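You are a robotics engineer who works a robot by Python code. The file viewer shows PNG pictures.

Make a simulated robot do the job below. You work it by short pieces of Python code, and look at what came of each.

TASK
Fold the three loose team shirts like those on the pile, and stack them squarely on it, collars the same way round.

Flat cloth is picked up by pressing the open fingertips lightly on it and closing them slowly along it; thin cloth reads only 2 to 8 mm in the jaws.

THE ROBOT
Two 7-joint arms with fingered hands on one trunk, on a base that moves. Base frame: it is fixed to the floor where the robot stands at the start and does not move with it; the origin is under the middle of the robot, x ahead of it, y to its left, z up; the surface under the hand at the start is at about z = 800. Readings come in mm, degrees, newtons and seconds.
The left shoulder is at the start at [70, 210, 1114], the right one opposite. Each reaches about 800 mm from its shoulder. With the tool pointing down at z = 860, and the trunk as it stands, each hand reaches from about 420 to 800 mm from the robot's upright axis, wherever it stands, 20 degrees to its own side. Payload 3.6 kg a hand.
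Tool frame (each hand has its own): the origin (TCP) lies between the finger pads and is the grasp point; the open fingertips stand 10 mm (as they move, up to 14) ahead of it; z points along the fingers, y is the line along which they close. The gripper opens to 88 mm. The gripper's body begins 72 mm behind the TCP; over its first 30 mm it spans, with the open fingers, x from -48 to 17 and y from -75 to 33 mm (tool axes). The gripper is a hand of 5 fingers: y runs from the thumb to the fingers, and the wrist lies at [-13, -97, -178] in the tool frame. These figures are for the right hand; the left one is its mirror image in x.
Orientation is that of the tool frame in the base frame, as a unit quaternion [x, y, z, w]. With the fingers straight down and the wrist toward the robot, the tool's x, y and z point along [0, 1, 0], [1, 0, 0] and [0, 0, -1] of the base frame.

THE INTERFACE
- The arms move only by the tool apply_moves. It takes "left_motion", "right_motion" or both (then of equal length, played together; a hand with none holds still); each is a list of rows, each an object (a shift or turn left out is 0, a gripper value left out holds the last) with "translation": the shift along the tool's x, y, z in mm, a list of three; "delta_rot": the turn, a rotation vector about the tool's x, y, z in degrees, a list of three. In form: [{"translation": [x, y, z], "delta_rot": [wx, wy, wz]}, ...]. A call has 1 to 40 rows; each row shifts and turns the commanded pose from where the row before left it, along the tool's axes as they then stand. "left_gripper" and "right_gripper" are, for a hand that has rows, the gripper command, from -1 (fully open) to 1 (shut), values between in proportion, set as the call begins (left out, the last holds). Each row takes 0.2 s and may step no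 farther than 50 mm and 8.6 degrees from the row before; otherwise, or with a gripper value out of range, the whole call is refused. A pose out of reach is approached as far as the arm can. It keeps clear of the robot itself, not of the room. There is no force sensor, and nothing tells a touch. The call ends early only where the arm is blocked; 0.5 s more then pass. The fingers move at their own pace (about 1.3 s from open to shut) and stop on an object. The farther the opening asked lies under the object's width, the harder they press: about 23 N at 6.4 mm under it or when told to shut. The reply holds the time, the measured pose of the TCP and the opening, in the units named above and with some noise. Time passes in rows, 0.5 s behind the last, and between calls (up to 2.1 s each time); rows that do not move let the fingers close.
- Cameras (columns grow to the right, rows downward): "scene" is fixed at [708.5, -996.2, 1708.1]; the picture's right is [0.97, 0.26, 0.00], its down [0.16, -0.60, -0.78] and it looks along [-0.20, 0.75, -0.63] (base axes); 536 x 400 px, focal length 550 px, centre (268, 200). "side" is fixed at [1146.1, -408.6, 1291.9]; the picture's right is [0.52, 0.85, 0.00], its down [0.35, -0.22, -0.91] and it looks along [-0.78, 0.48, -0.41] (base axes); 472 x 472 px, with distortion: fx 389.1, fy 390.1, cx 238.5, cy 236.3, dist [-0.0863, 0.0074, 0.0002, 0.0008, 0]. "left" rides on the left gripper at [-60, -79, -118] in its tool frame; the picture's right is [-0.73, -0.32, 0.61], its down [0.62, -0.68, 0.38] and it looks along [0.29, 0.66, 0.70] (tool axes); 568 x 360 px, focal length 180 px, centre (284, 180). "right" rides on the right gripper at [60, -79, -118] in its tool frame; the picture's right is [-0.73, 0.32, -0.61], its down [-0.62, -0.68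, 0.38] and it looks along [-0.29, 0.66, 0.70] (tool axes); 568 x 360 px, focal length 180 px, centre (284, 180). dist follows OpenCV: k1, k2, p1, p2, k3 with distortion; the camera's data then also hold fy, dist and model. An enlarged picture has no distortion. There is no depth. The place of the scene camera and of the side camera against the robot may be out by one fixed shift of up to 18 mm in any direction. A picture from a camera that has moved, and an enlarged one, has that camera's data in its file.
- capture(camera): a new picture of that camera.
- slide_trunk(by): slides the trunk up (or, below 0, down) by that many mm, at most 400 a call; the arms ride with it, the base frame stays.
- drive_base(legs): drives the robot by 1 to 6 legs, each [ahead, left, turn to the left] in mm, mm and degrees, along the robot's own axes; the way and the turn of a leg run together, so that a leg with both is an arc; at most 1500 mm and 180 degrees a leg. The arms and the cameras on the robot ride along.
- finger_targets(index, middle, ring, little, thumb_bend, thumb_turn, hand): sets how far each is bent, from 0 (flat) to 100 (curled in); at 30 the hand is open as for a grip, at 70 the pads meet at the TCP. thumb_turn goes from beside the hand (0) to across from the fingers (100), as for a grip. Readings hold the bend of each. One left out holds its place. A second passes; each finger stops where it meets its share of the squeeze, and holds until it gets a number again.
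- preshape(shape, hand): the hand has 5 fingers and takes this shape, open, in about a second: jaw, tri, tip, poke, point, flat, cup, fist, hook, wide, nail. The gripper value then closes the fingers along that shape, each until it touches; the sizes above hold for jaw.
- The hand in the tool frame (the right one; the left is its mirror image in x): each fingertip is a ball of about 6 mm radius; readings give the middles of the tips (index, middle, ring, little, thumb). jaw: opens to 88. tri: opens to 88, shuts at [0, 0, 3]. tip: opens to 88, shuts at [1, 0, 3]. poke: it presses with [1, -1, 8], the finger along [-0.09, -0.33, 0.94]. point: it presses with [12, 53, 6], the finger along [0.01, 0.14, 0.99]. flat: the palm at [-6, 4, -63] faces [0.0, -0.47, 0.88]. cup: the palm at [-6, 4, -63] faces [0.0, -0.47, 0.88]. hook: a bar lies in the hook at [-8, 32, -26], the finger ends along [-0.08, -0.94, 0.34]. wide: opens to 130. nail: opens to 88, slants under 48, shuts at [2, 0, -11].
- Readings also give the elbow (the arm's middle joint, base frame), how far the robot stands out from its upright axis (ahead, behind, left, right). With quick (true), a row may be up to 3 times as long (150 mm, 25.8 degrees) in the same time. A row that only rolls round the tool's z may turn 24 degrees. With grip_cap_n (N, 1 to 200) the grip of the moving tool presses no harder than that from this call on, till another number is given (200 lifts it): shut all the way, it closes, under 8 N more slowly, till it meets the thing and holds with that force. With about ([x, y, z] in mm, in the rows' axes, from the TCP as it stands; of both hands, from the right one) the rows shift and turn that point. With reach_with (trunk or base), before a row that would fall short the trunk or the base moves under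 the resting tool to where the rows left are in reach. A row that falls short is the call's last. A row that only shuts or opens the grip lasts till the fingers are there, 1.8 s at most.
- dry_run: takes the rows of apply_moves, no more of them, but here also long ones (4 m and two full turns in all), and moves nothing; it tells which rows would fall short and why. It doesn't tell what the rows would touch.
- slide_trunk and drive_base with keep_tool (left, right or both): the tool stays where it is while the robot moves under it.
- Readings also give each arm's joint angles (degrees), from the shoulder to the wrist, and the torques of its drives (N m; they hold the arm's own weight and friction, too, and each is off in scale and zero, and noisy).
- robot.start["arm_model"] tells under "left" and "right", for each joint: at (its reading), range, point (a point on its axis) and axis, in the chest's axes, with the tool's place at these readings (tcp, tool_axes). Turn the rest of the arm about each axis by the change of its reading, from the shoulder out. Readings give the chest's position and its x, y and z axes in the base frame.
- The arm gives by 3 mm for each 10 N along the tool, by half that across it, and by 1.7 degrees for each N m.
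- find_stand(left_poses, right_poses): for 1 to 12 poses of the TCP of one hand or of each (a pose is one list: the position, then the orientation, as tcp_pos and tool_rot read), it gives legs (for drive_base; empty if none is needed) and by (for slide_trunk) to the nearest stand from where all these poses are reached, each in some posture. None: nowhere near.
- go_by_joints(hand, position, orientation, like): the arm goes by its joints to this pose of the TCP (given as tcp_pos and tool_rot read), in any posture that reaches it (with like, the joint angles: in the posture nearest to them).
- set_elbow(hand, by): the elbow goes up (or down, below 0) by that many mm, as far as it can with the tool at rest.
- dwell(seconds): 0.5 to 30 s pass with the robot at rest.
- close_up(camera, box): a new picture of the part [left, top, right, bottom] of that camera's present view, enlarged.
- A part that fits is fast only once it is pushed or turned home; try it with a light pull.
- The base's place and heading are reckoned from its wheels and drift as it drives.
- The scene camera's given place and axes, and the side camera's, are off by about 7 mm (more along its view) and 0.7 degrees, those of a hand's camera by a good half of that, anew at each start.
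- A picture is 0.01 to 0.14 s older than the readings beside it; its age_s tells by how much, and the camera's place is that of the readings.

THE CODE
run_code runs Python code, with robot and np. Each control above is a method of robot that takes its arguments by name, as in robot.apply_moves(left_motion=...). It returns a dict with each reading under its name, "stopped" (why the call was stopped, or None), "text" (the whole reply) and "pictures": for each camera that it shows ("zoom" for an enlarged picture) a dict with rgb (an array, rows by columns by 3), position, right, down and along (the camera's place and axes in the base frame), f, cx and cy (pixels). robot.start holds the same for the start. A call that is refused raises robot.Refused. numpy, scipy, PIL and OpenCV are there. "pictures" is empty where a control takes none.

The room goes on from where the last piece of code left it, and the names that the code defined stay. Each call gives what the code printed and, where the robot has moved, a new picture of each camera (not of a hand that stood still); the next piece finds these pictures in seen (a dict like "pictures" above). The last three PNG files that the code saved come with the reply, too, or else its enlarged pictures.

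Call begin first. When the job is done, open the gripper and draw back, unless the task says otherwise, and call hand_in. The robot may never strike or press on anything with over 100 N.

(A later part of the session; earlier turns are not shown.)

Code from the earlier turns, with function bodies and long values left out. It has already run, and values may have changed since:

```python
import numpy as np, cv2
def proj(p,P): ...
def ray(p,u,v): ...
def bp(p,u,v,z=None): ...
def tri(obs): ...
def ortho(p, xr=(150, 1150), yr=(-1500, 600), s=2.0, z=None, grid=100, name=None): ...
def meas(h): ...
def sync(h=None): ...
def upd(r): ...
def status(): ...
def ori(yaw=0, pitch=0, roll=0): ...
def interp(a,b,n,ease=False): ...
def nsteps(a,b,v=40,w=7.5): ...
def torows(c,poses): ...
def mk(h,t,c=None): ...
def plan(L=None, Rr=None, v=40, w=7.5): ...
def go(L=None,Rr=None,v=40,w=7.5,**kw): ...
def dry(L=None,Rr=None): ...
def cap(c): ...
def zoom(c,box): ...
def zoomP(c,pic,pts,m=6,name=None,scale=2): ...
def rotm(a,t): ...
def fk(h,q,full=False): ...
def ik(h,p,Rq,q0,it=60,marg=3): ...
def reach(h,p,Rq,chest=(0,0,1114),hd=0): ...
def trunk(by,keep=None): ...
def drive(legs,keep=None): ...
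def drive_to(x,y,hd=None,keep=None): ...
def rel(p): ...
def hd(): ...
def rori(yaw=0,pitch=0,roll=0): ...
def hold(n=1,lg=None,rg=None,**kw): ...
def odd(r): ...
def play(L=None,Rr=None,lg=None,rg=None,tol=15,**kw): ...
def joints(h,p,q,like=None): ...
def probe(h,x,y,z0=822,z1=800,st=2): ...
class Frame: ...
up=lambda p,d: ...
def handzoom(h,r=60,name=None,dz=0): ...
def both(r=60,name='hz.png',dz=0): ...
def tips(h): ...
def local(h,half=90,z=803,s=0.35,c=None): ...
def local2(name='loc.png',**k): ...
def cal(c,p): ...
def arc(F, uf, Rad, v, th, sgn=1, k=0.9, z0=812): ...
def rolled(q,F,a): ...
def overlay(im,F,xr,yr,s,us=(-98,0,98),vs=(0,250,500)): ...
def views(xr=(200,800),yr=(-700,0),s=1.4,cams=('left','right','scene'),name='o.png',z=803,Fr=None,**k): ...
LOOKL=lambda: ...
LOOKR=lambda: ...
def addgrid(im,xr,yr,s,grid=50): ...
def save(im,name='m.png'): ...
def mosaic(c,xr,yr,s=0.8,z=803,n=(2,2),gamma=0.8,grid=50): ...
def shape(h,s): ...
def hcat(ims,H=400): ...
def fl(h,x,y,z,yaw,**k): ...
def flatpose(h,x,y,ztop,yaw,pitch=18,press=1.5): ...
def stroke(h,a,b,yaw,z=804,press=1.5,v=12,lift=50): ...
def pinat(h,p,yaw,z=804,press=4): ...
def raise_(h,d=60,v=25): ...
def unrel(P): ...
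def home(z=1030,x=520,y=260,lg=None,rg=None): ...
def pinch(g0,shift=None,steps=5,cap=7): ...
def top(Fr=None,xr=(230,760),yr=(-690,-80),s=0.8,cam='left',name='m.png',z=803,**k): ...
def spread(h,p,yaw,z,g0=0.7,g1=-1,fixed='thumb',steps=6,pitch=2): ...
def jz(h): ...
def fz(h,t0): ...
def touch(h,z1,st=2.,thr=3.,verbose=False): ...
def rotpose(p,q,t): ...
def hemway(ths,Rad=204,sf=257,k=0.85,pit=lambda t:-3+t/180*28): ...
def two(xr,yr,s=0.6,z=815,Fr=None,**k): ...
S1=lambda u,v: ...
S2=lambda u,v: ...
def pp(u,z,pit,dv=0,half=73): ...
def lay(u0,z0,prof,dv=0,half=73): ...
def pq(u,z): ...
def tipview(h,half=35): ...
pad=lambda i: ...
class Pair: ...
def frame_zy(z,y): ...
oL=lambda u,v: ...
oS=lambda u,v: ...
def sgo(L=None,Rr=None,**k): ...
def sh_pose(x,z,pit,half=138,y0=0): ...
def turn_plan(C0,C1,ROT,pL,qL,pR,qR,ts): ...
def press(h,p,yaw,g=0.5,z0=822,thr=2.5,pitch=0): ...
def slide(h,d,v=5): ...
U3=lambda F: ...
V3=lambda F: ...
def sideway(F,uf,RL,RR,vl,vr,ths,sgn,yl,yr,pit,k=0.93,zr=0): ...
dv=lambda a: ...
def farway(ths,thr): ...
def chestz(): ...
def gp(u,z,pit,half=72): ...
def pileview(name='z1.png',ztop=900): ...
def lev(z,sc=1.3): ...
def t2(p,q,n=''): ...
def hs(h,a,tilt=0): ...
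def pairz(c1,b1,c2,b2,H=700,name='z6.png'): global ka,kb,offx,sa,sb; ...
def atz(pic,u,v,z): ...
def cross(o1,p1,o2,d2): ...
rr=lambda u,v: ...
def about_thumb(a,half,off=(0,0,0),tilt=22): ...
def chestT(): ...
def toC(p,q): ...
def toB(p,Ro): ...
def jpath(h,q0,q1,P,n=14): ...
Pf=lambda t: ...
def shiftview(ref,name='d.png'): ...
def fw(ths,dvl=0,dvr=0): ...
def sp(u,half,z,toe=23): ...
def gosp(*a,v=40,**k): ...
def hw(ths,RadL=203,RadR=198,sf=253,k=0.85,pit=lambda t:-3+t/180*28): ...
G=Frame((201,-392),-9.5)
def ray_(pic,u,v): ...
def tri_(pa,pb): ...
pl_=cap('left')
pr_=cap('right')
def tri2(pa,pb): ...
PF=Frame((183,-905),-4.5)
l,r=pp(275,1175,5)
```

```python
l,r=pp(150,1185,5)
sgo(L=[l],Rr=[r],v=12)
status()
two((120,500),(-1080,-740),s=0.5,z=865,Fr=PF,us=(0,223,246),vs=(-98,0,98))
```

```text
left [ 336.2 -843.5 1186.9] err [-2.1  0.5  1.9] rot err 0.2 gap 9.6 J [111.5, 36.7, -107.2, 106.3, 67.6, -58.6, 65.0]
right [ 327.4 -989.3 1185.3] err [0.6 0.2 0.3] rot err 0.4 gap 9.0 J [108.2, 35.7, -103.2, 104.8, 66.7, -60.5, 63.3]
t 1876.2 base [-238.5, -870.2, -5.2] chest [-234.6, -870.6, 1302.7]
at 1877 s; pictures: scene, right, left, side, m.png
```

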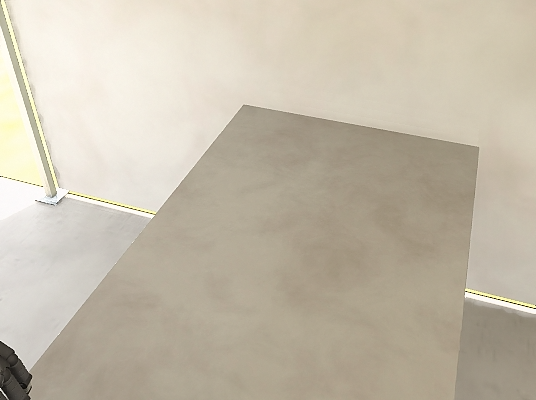

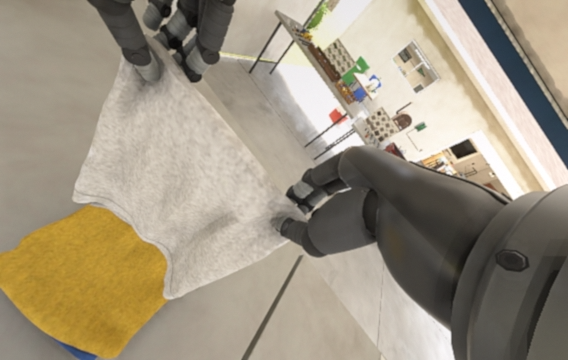

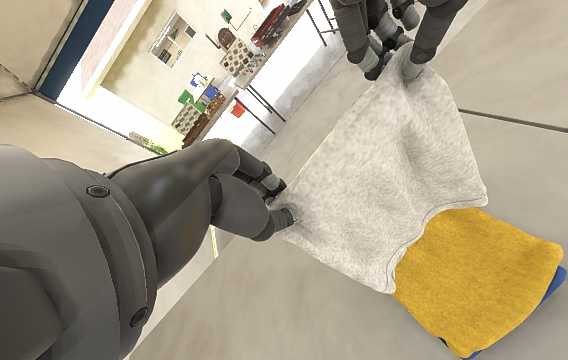

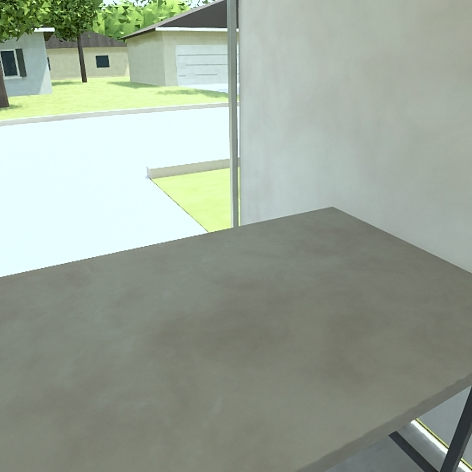

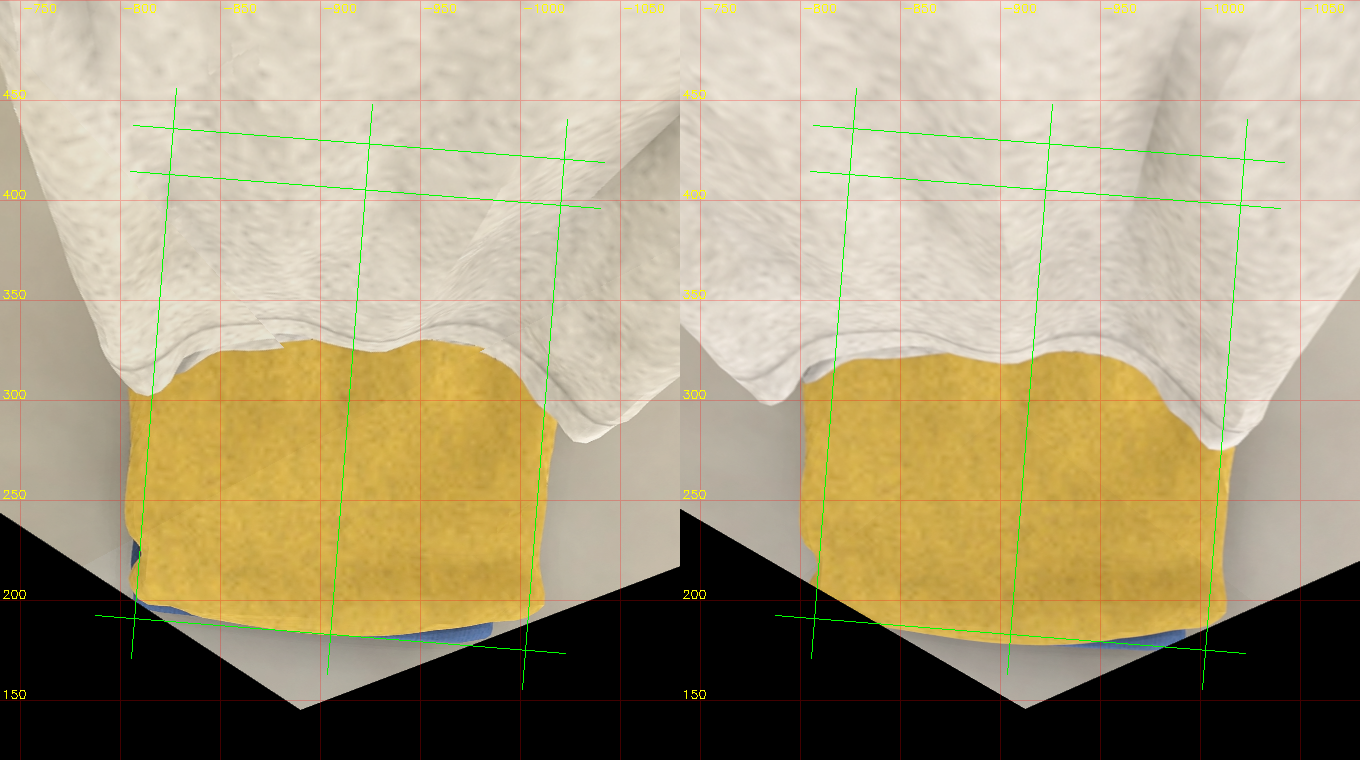

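```python
PF=Frame((186,-907),-4.3)
l,r=pp(268,1180,5)
sgo(L=[l],Rr=[r],v=10)
upd(robot.dwell(seconds=2.0))
l,r=pp(268,1104,5)
sgo(L=[l],Rr=[r],v=6)
status()
both(200,dz=-120)
two((120,500),(-1080,-740),s=0.5,z=878,Fr=PF,us=(0,223,250),vs=(-98,0,98))
```

```text
left [ 456.7 -856.6 1103.4] err [-2.  -2.3 -0.6] rot err 0.3 gap 9.6 J [98.5, 22.3, -109.2, 70.8, 73.0, -44.3, 46.7]
right [ 447.9 -999.2 1104.4] err [0.1 0.7 0.4] rot err 0.2 gap 9.0 J [96.7, 21.2, -106.5, 68.4, 73.2, -44.7, 43.4]
t 1885.7 base [-238.5, -870.2, -5.2] chest [-233.2, -871.1, 1297.0]
at 1886 s; pictures: scene, right, left, side, hz.png, m.png
```

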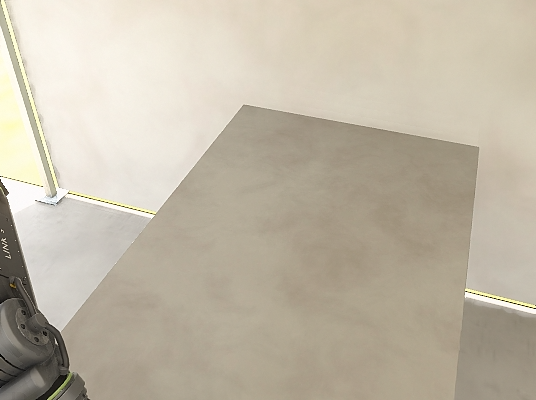

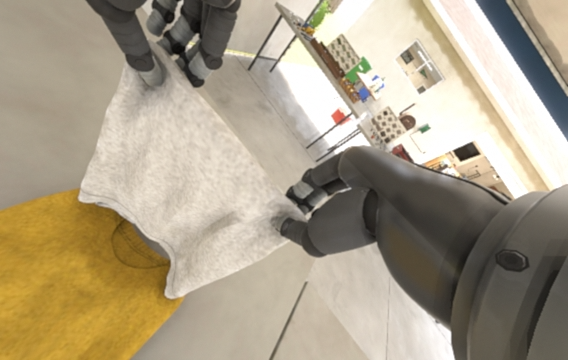

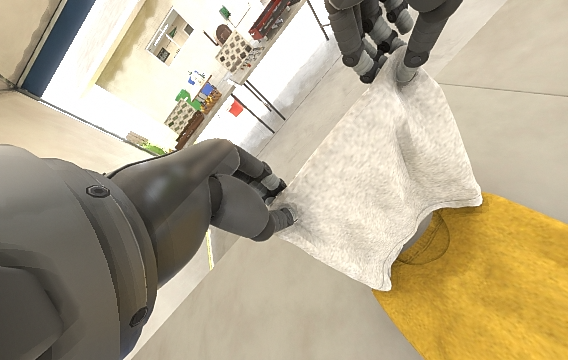

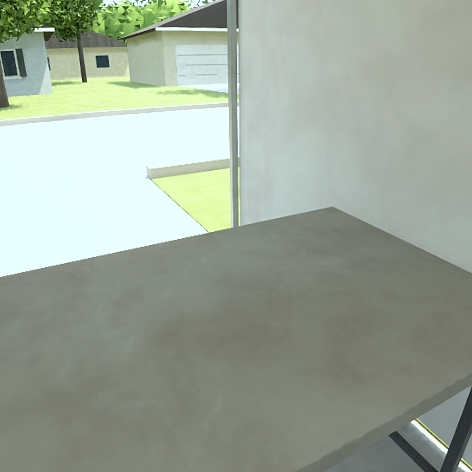

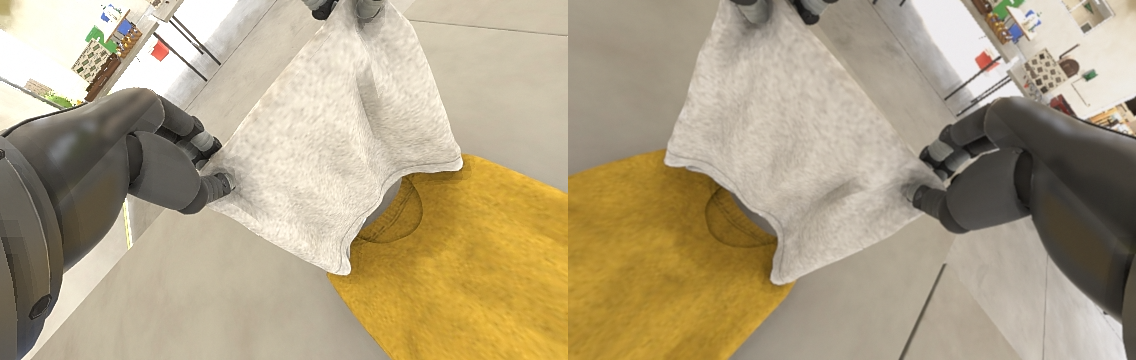

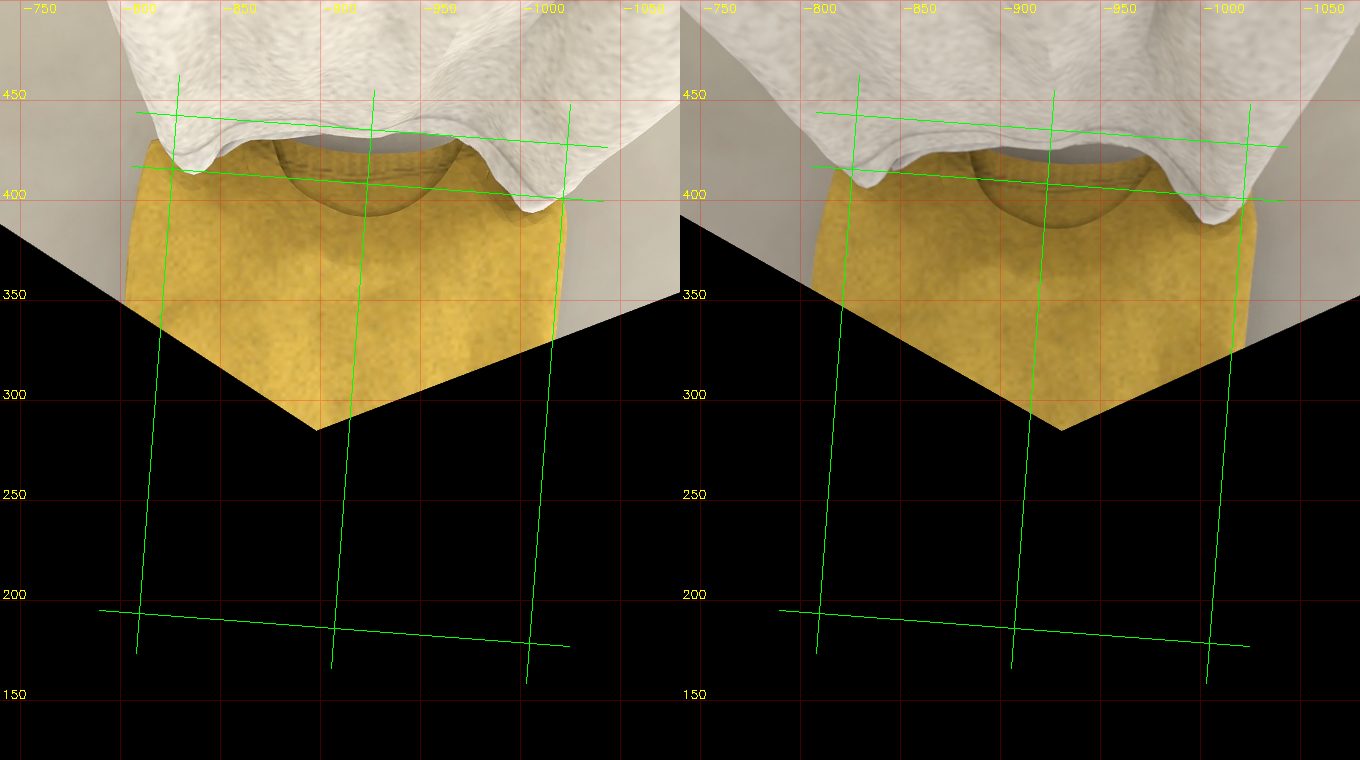

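```python
pl_=cap('left'); pr_=cap('right')
for n,pa,pb in (('hemL',(389,291),(80,199)),('hemR',(481,203),(169,297)),('neck',(441,255),(116,257))):
    p,e=tri2(pa,pb); print(n,np.round(p),round(e,1),np.round(PF.uv(p)))
Pz=[PF.p(u,v,z) for u in(170,270) for v in(-120,120) for z in (860,910)]
save(hcat([zoomP(c,cap(c),Pz,m=2)['rgb'] for c in ('left','right')],560),'z1.png')
```

```text
hemL [ 409. -835.  888.] 5.0 [217. -89.]
hemR [  394. -1010.   866.] 4.9 [215.  88.]
neck [ 391. -919.  869.] 7.0 [205.  -3.]
at 1886 s; pictures: z1.png
```

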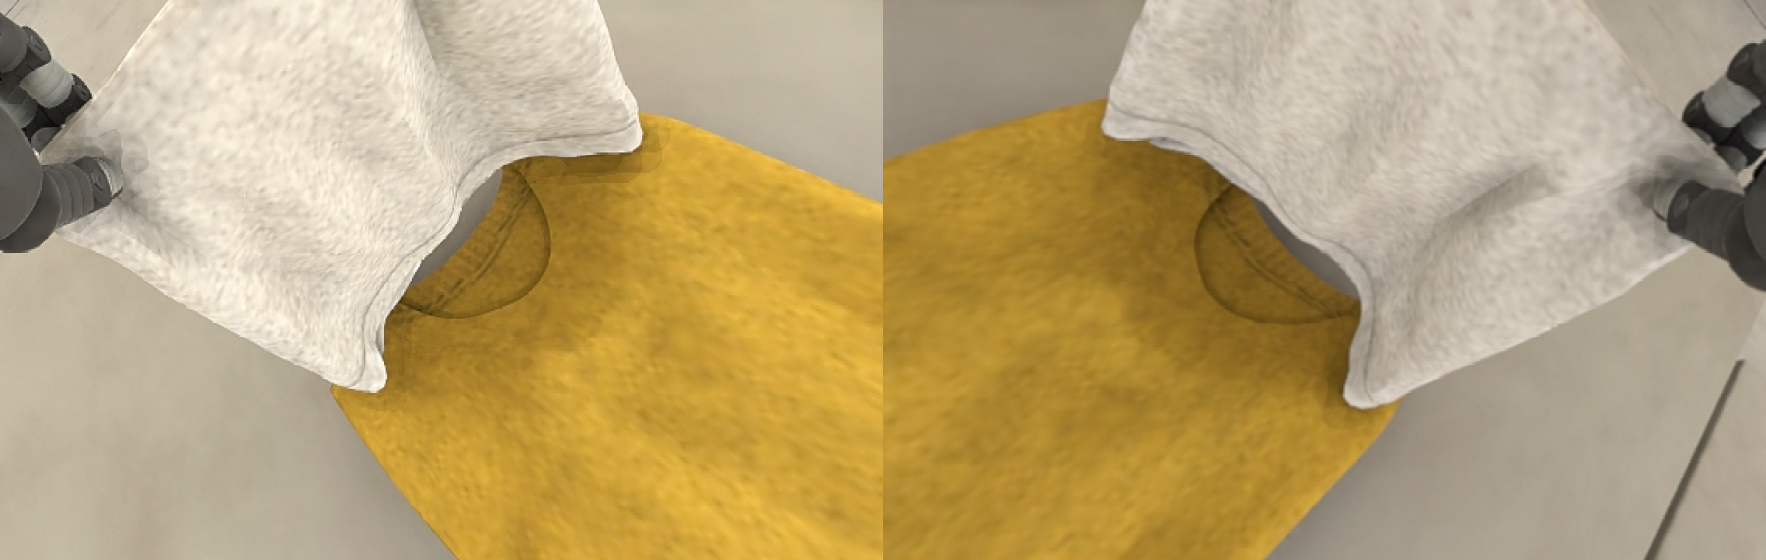

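```python
l,r=pp(266,1094,5)
sgo(L=[l],Rr=[r],v=3)
Pz=[PF.p(u,v,z) for u in(170,270) for v in(-120,120) for z in (860,910)]
i1=hcat([zoomP(c,cap(c),Pz,m=2)['rgb'] for c in ('left','right')],420)
l,r=pp(248,1090,5)
sgo(L=[l],Rr=[r],v=4)
i2=hcat([zoomP(c,cap(c),Pz,m=2)['rgb'] for c in ('left','right')],420)
n=min(i1.shape[1],i2.shape[1]); save(np.vstack([i1[:,:n],i2[:,:n]]),'z1.png')
two((220,500),(-1080,-740),s=0.5,z=878,Fr=PF,us=(0,223,250),vs=(-98,0,98))
```

```text
at 1890 s; pictures: scene, right, left, side, z1.png, m.png
```

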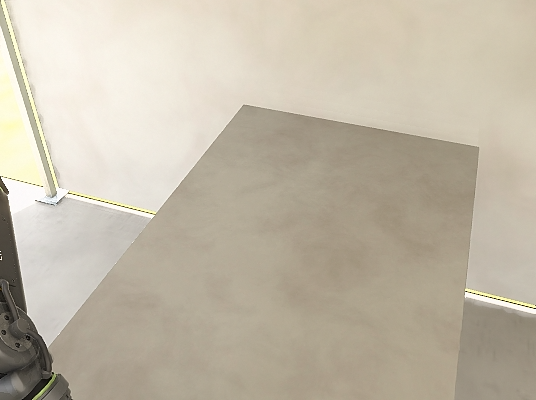

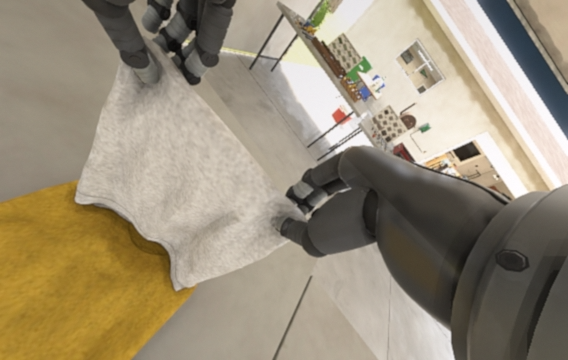

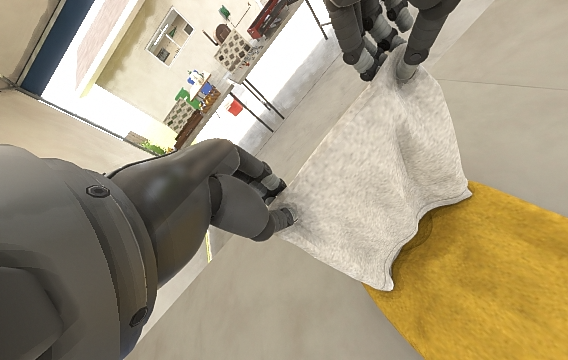

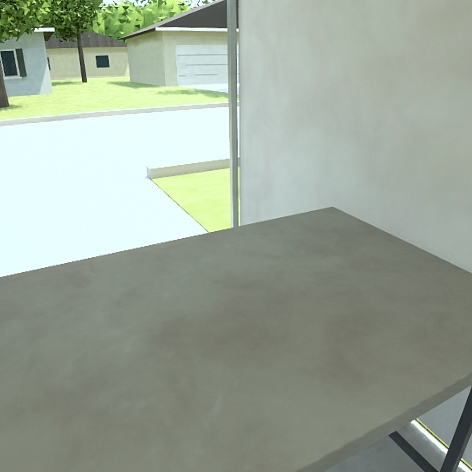

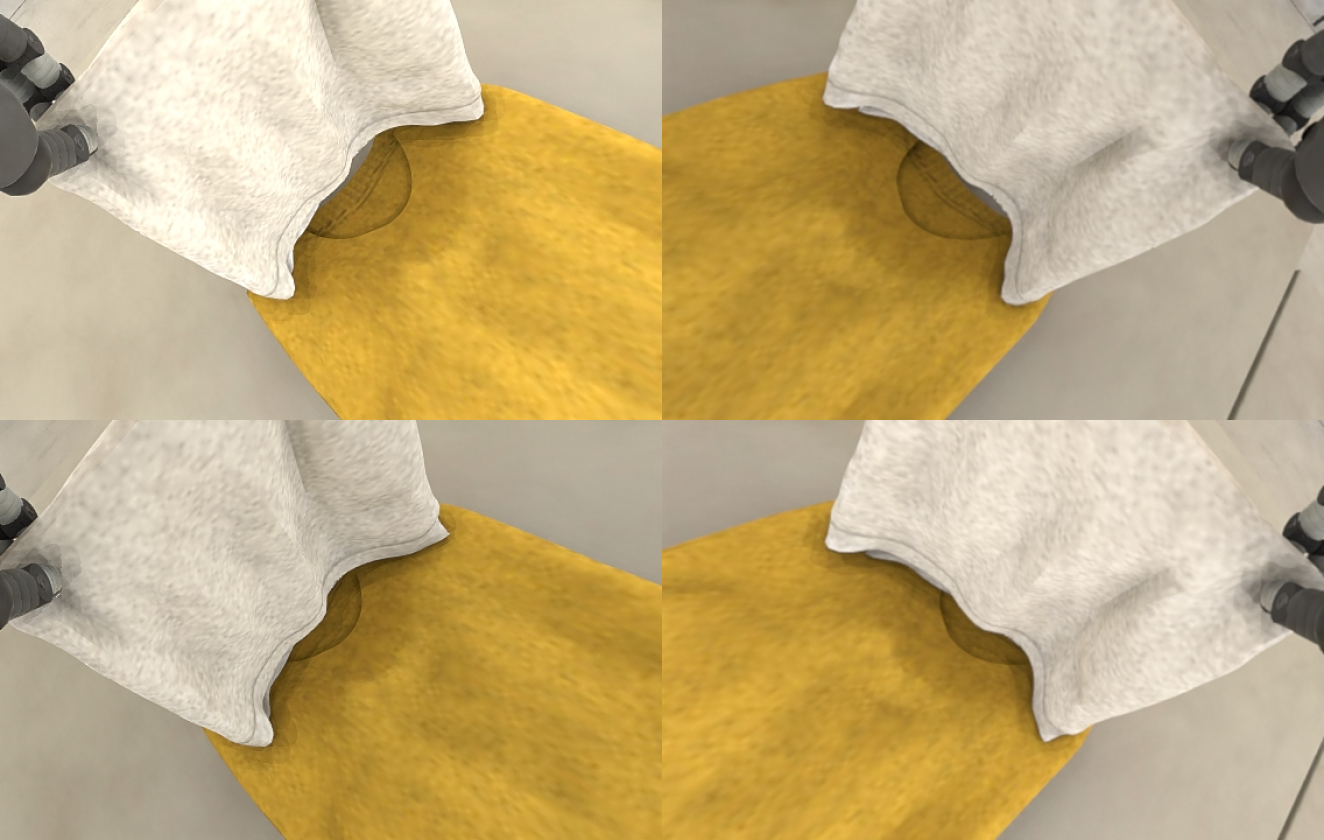

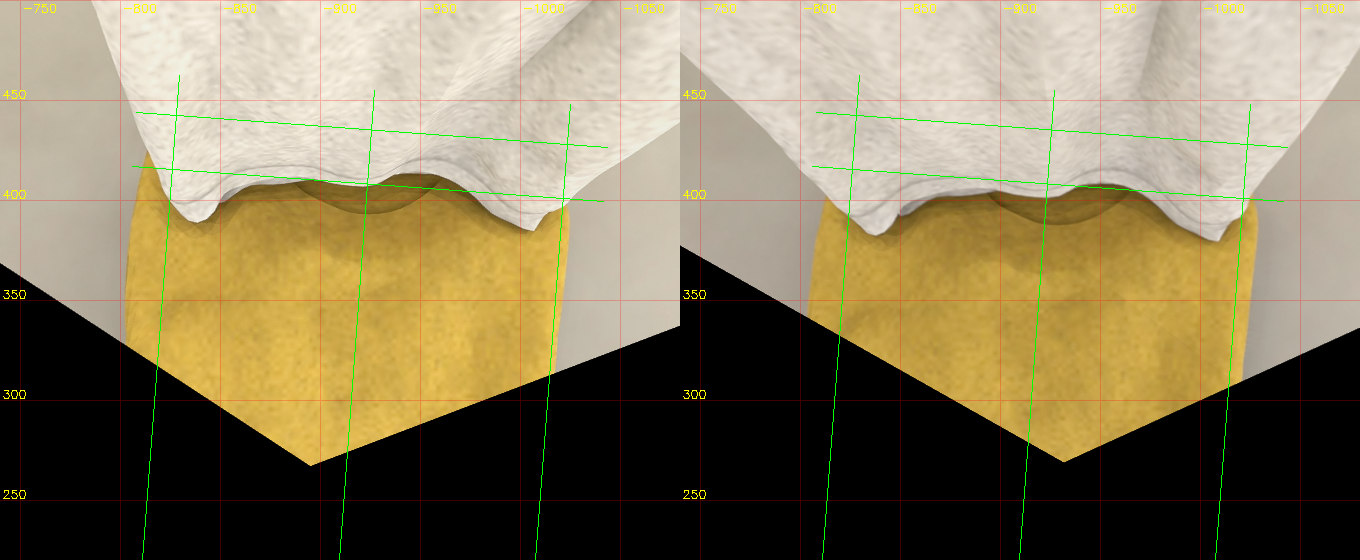

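```python
W=[pp(258,1112,5),pp(297,1112,5)]
sgo(L=[w[0] for w in W],Rr=[w[1] for w in W],v=5)
upd(robot.dwell(seconds=2.0))
W=[pp(296,1100,5),pp(273,1079,5)]
sgo(L=[w[0] for w in W],Rr=[w[1] for w in W],v=3)
i1=hcat([zoomP(c,cap(c),Pz,m=2)['rgb'] for c in ('left','right')],420)
l,r=pp(248,1079,5)
sgo(L=[l],Rr=[r],v=4)
i2=hcat([zoomP(c,cap(c),Pz,m=2)['rgb'] for c in ('left','right')],420)
n=min(i1.shape[1],i2.shape[1]); save(np.vstack([i1[:,:n],i2[:,:n]]),'z1.png')
two((220,500),(-1080,-740),s=0.5,z=870,Fr=PF,us=(0,223,250),vs=(-98,0,98))
```

```text
at 1902 s; pictures: scene, right, left, side, z1.png, m.png
```

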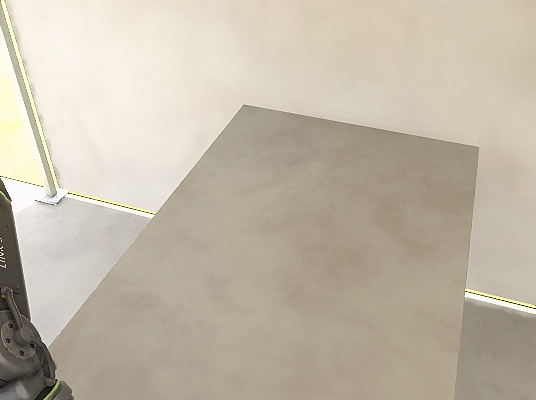

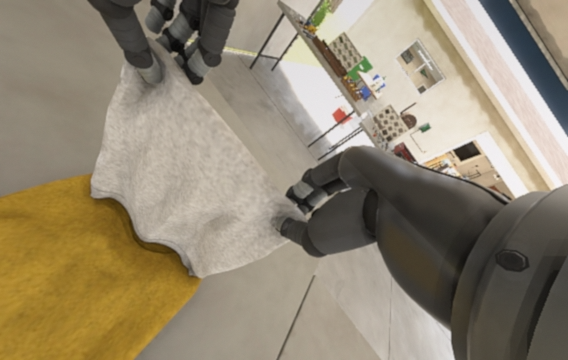

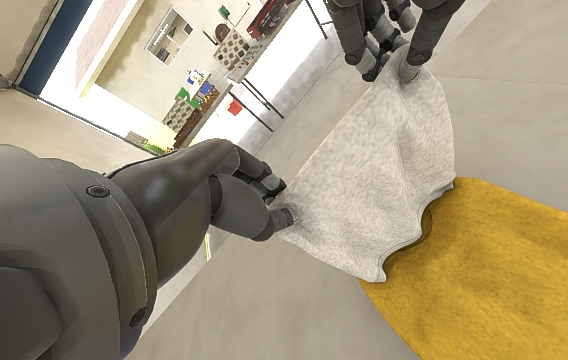

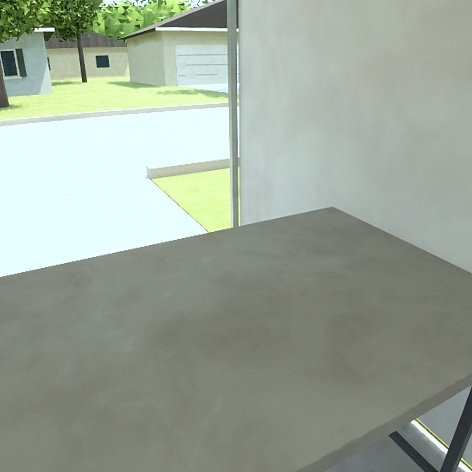

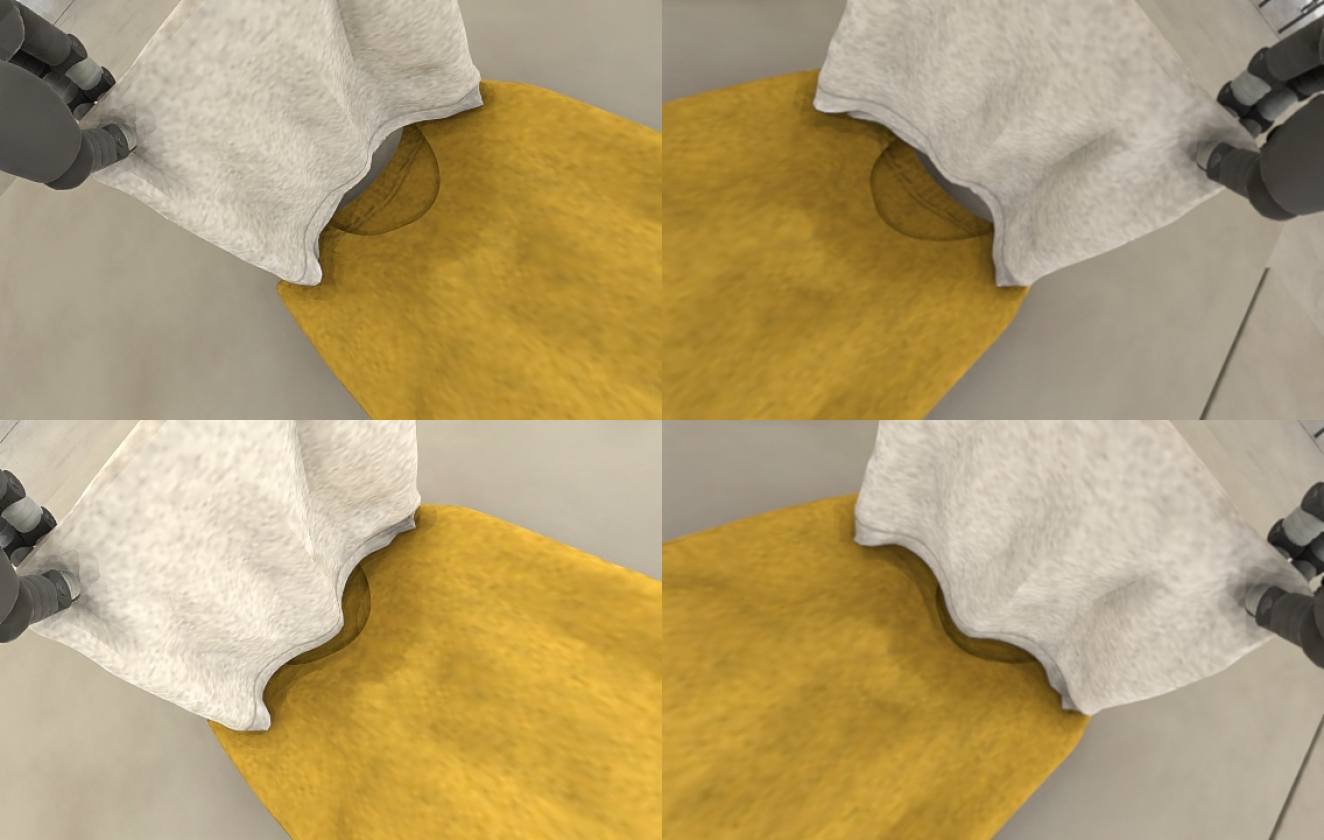

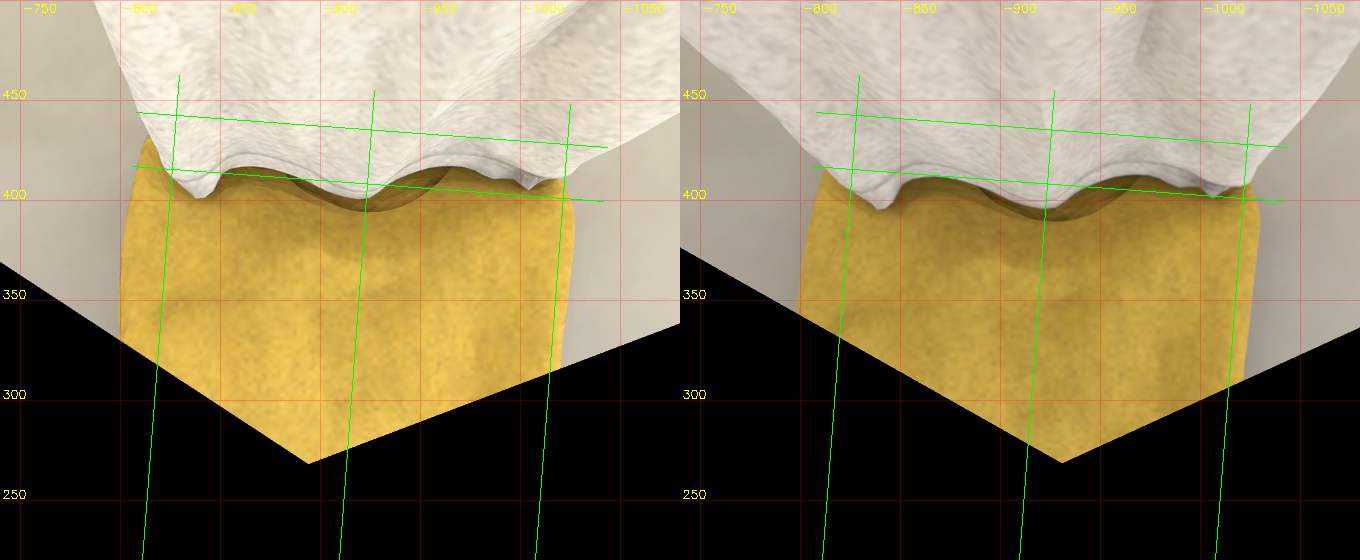

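```python
L,Rr=lay(222,868,[(92,207,8),(104,206,11),(117,207,14),(130,208,17)],half=73)
sgo(L=L,Rr=Rr,v=8)
status()
two((120,500),(-1080,-740),s=0.5,z=875,Fr=PF,us=(0,223,250),vs=(-98,0,98))
L,Rr=lay(222,870,[(143,208,20),(156,209,23),(166,210,25),(173,210,25)],half=73)
print(dry(L,Rr)['text'][:300])
```

```text
left [ 275.8 -840.7 1028. ] err [-3.7  0.1  0.7] rot err 0.2 gap 9.7 J [83.6, 42.1, -109.6, 122.5, 14.5, -63.5, 93.1]
right [ 267.5 -987.8 1026.4] err [-1.1 -1.4 -0.9] rot err 0.4 gap 9.0 J [81.8, 42.2, -107.1, 121.1, 15.4, -62.1, 89.9]
t 1906.7 base [-238.5, -870.2, -5.2] chest [-235.3, -869.8, 1303.2]
every row is in reach
left fingertips at the last pose, as now bent (base frame): [[213.0, -843.0, 898.0], [217.0, -830.0, 898.0], [217.0, -814.0, 899.0], [217.0, -801.0, 908.0], [199.0, -834.0, 893.0]]
right fingertips at the last pose, as now bent (base frame): [[204.0, -976.0, 898.0], [206.0, -99
at 1907 s; pictures: scene, right, left, side, m.png
```

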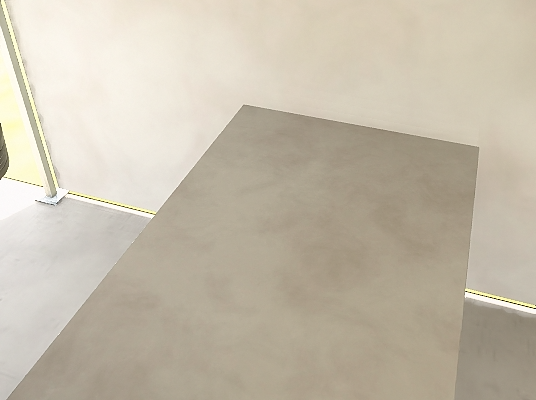

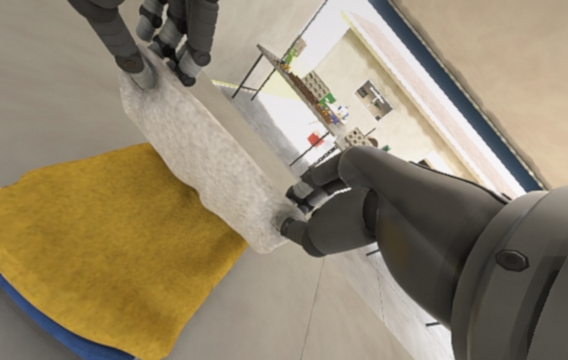

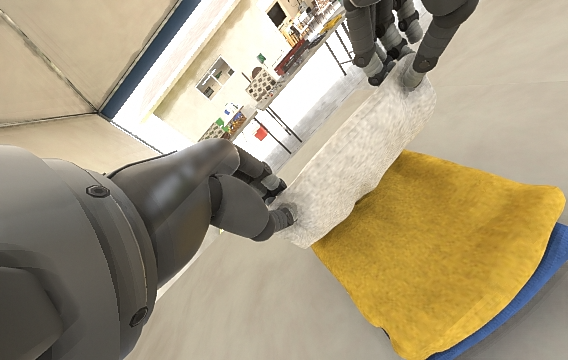

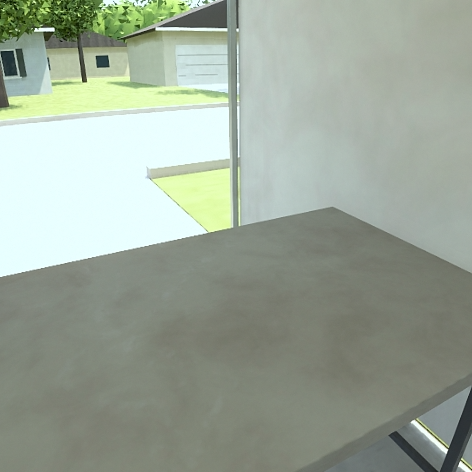

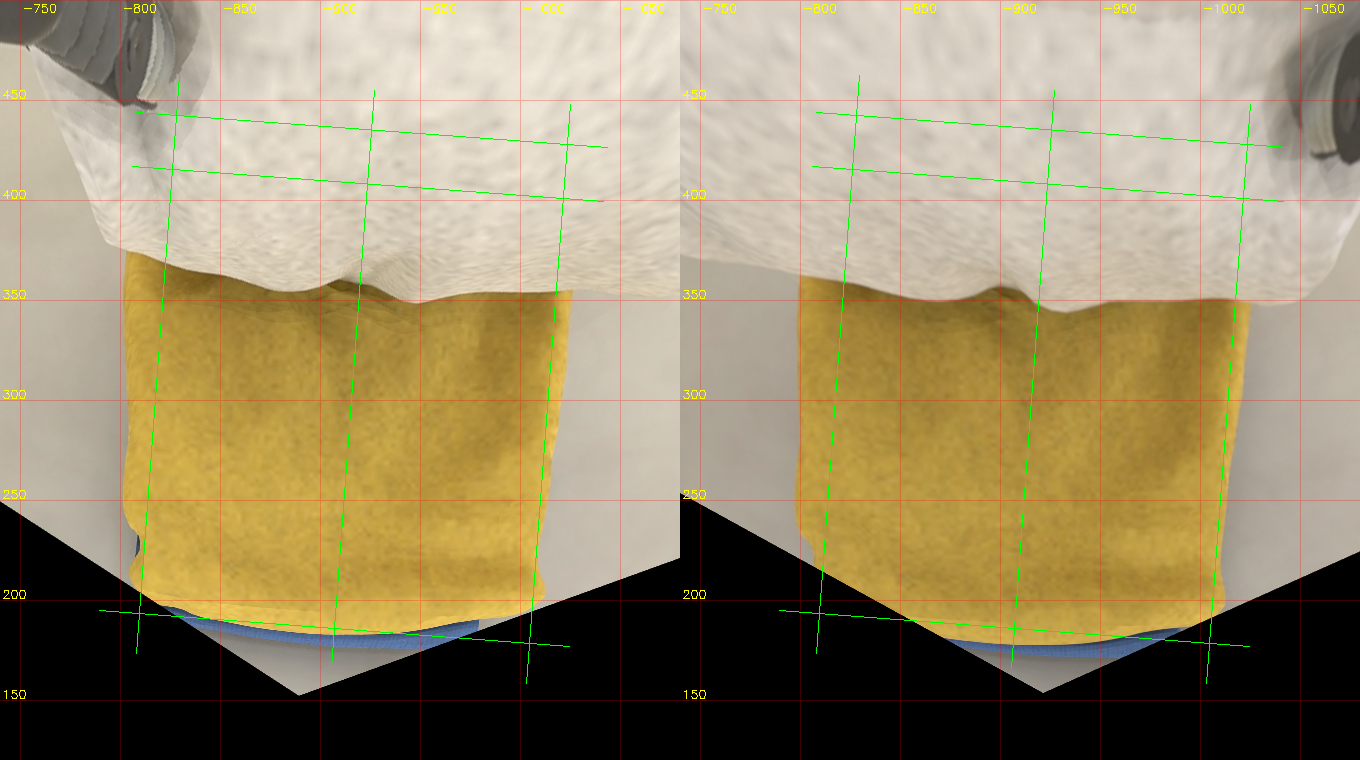

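```python
drive([[-60,0,0]],keep='both')
L,Rr=lay(222,870,[(143,208,20),(156,209,23),(166,210,25)],half=73)
sgo(L=L,Rr=Rr,v=8)
status()
print(PF.uv(meas('left')[0]),PF.uv(meas('right')[0]))
both(110)
```

```text
left [ 209.2 -836.3  920.2] err [-0.5 -0.7 -0.6] rot err 0.4 gap 9.7 J [64.8, 38.2, -111.9, 110.5, -15.1, -61.8, 105.2]
right [ 200.1 -979.4  921.8] err [1.4 1.8 1. ] rot err 0.2 gap 9.0 J [62.7, 38.6, -109.1, 109.6, -16.1, -59.2, 103.0]
t 1913.2 base [-302.1, -865.0, -5.0] chest [-296.1, -865.0, 1301.7]
[ 17.83369911 -72.2404954 ] [19.4887702  71.13900362]
at 1913 s; pictures: scene, right, left, side, hz.png
```

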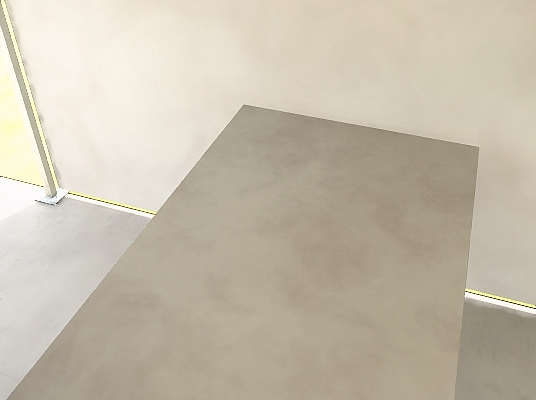

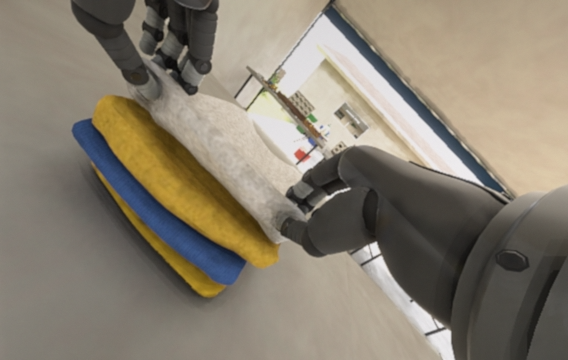

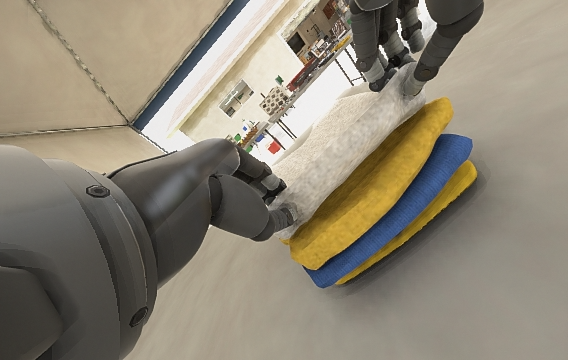

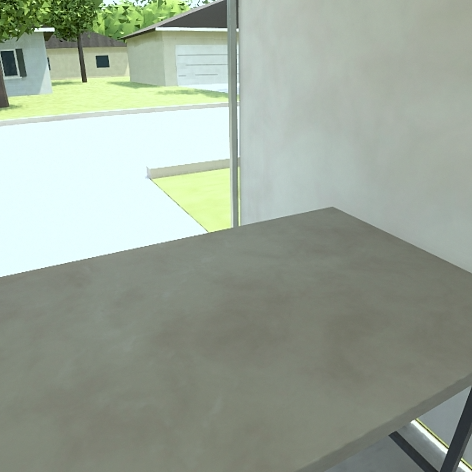

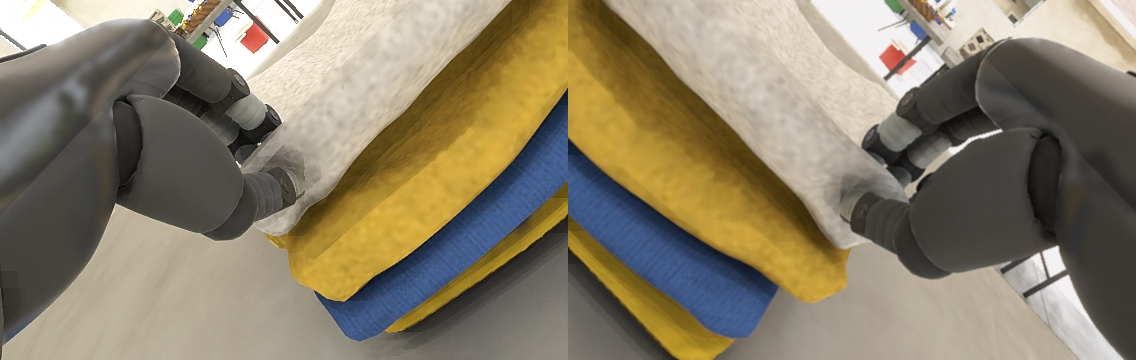

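```python
pl_=cap('left'); pr_=cap('right')
for n,pa,pb in (('yL',(303,266),(101,98)),('yR',(449,100),(270,266)),('bL',(320,287),(73,124)),('bR',(471,139),(228,285)),('oR',(477,172),(207,297)),('oL',(338,284),(92,163))):
    p,e=tri2(pa,pb); print(n,np.round(p),round(e,1),np.round(PF.uv(p)))
```

```text
yL [ 198. -812.  884.] 2.4 [  5. -96.]
yR [  202. -1013.   874.] 8.3 [ 24. 104.]
bL [ 194. -805.  852.] 4.5 [   1. -102.]
bR [ 183. -994.  844.] 8.8 [ 4. 87.]
oR [ 192. -995.  796.] 6.6 [13. 87.]
oL [ 221. -809.  800.] 8.5 [  27. -100.]
at 1913 s; pictures: none, as the robot has not moved
```

```python
l,r=pp(14,905,25)
sgo(L=[l],Rr=[r],v=4)
both(110,name='hz0.png')
for g,b in ((0.75,3),(0.55,7),(0.35,11)):
    l,r=pp(14-b,905,25)
    play([l,l],[r,r],lg=g,rg=g)
status()
both(110)
```

```text
left [ 195.1 -834.6  903.3] err [ 0.6 -0.2 -1.7] rot err 0.3 gap 26.7 J [62.6, 37.9, -113.3, 110.2, -18.4, -63.1, 107.2]
right [ 182.1 -978.9  903. ] err [-1.4  1.1 -2. ] rot err 0.2 gap 26.7 J [59.4, 38.8, -109.2, 109.6, -19.7, -60.3, 104.1]
t 1917.8 base [-302.1, -865.0, -5.0] chest [-295.9, -865.0, 1302.0]
at 1918 s; pictures: scene, right, left, side, hz0.png, hz.png
```

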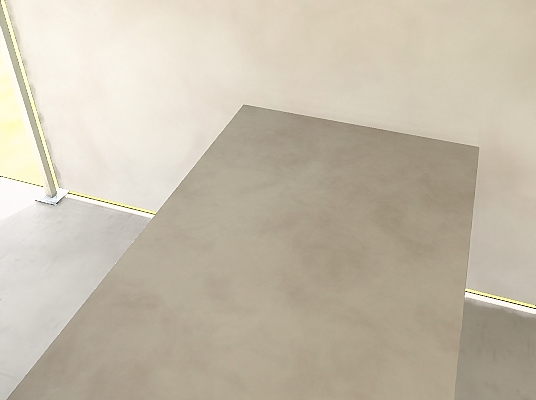

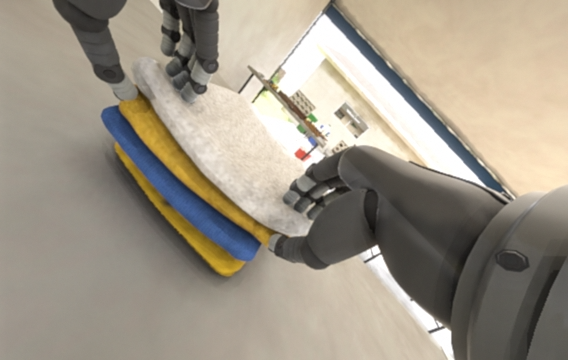

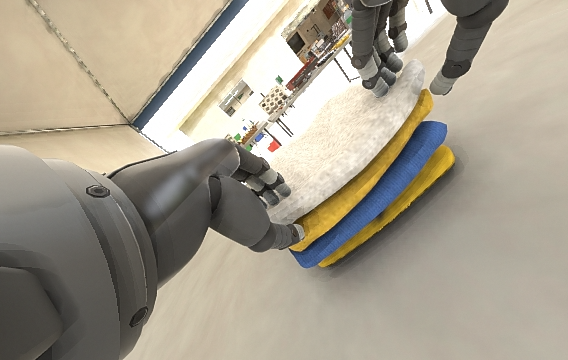

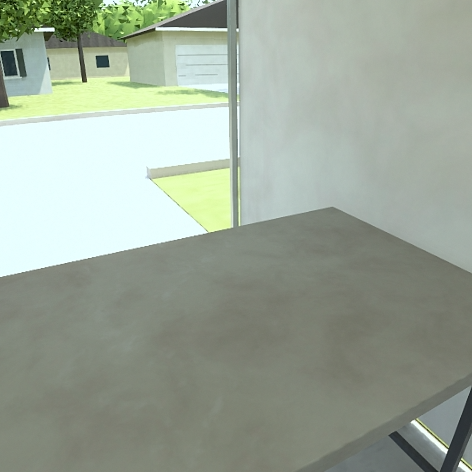

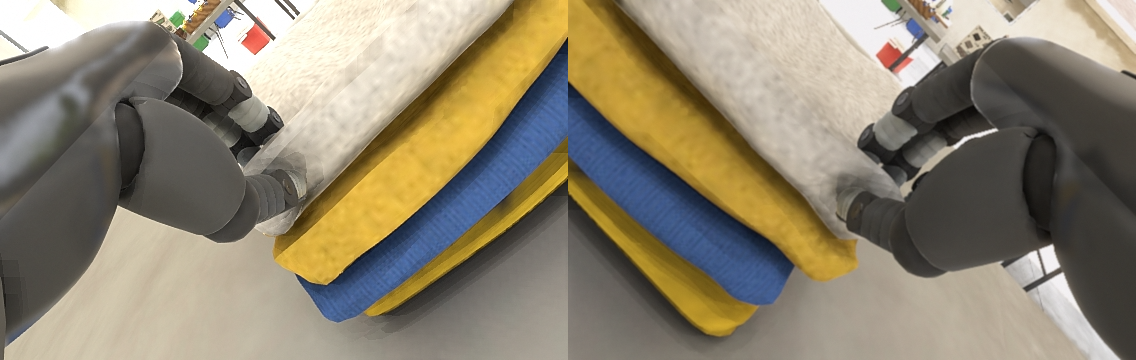

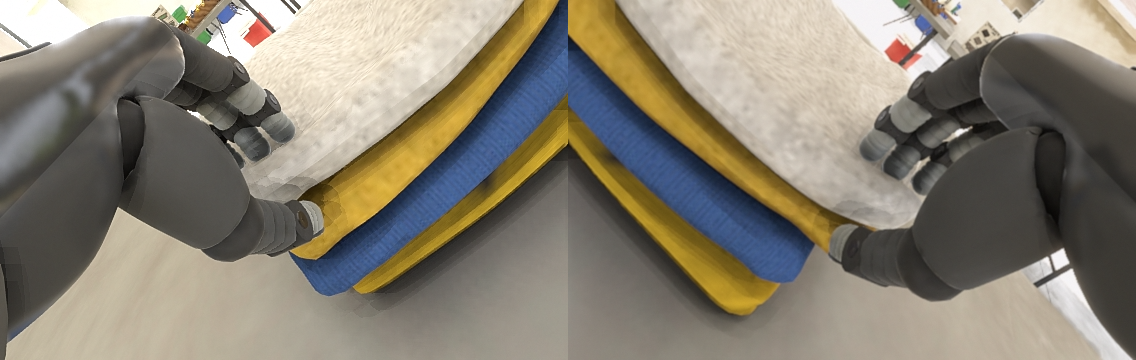

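```python
W=[pp(-2,925,22),pp(-8,965,15),pp(20,1060,5,0,120)]
sgo(L=[w[0] for w in W],Rr=[w[1] for w in W],v=12)
sgo(L=[(PF.p(130,-190,1150),ori(PF.ang))],Rr=[(PF.p(130,190,1150),ori(PF.ang))])
status()
two((120,500),(-1090,-740),s=0.5,z=900,Fr=PF,us=(0,223,250),vs=(-98,0,98))
pileview('z2.png',ztop=920)
```

```text
left [ 332.2 -726.6 1149.4] err [ 2.3  0.7 -0.6] rot err 0.6 gap 26.9 J [103.1, 44.7, -103.7, 95.2, 68.0, -62.5, 58.8]
right [  299.6 -1105.8  1149.1] err [-1.8  0.4 -0.9] rot err 0.3 gap 26.9 J [100.7, 44.2, -100.5, 94.9, 66.9, -63.4, 57.0]
t 1922.9 base [-302.1, -865.0, -5.0] chest [-295.3, -866.1, 1303.5]
at 1923 s; pictures: scene, right, left, side, m.png, z2.png
```

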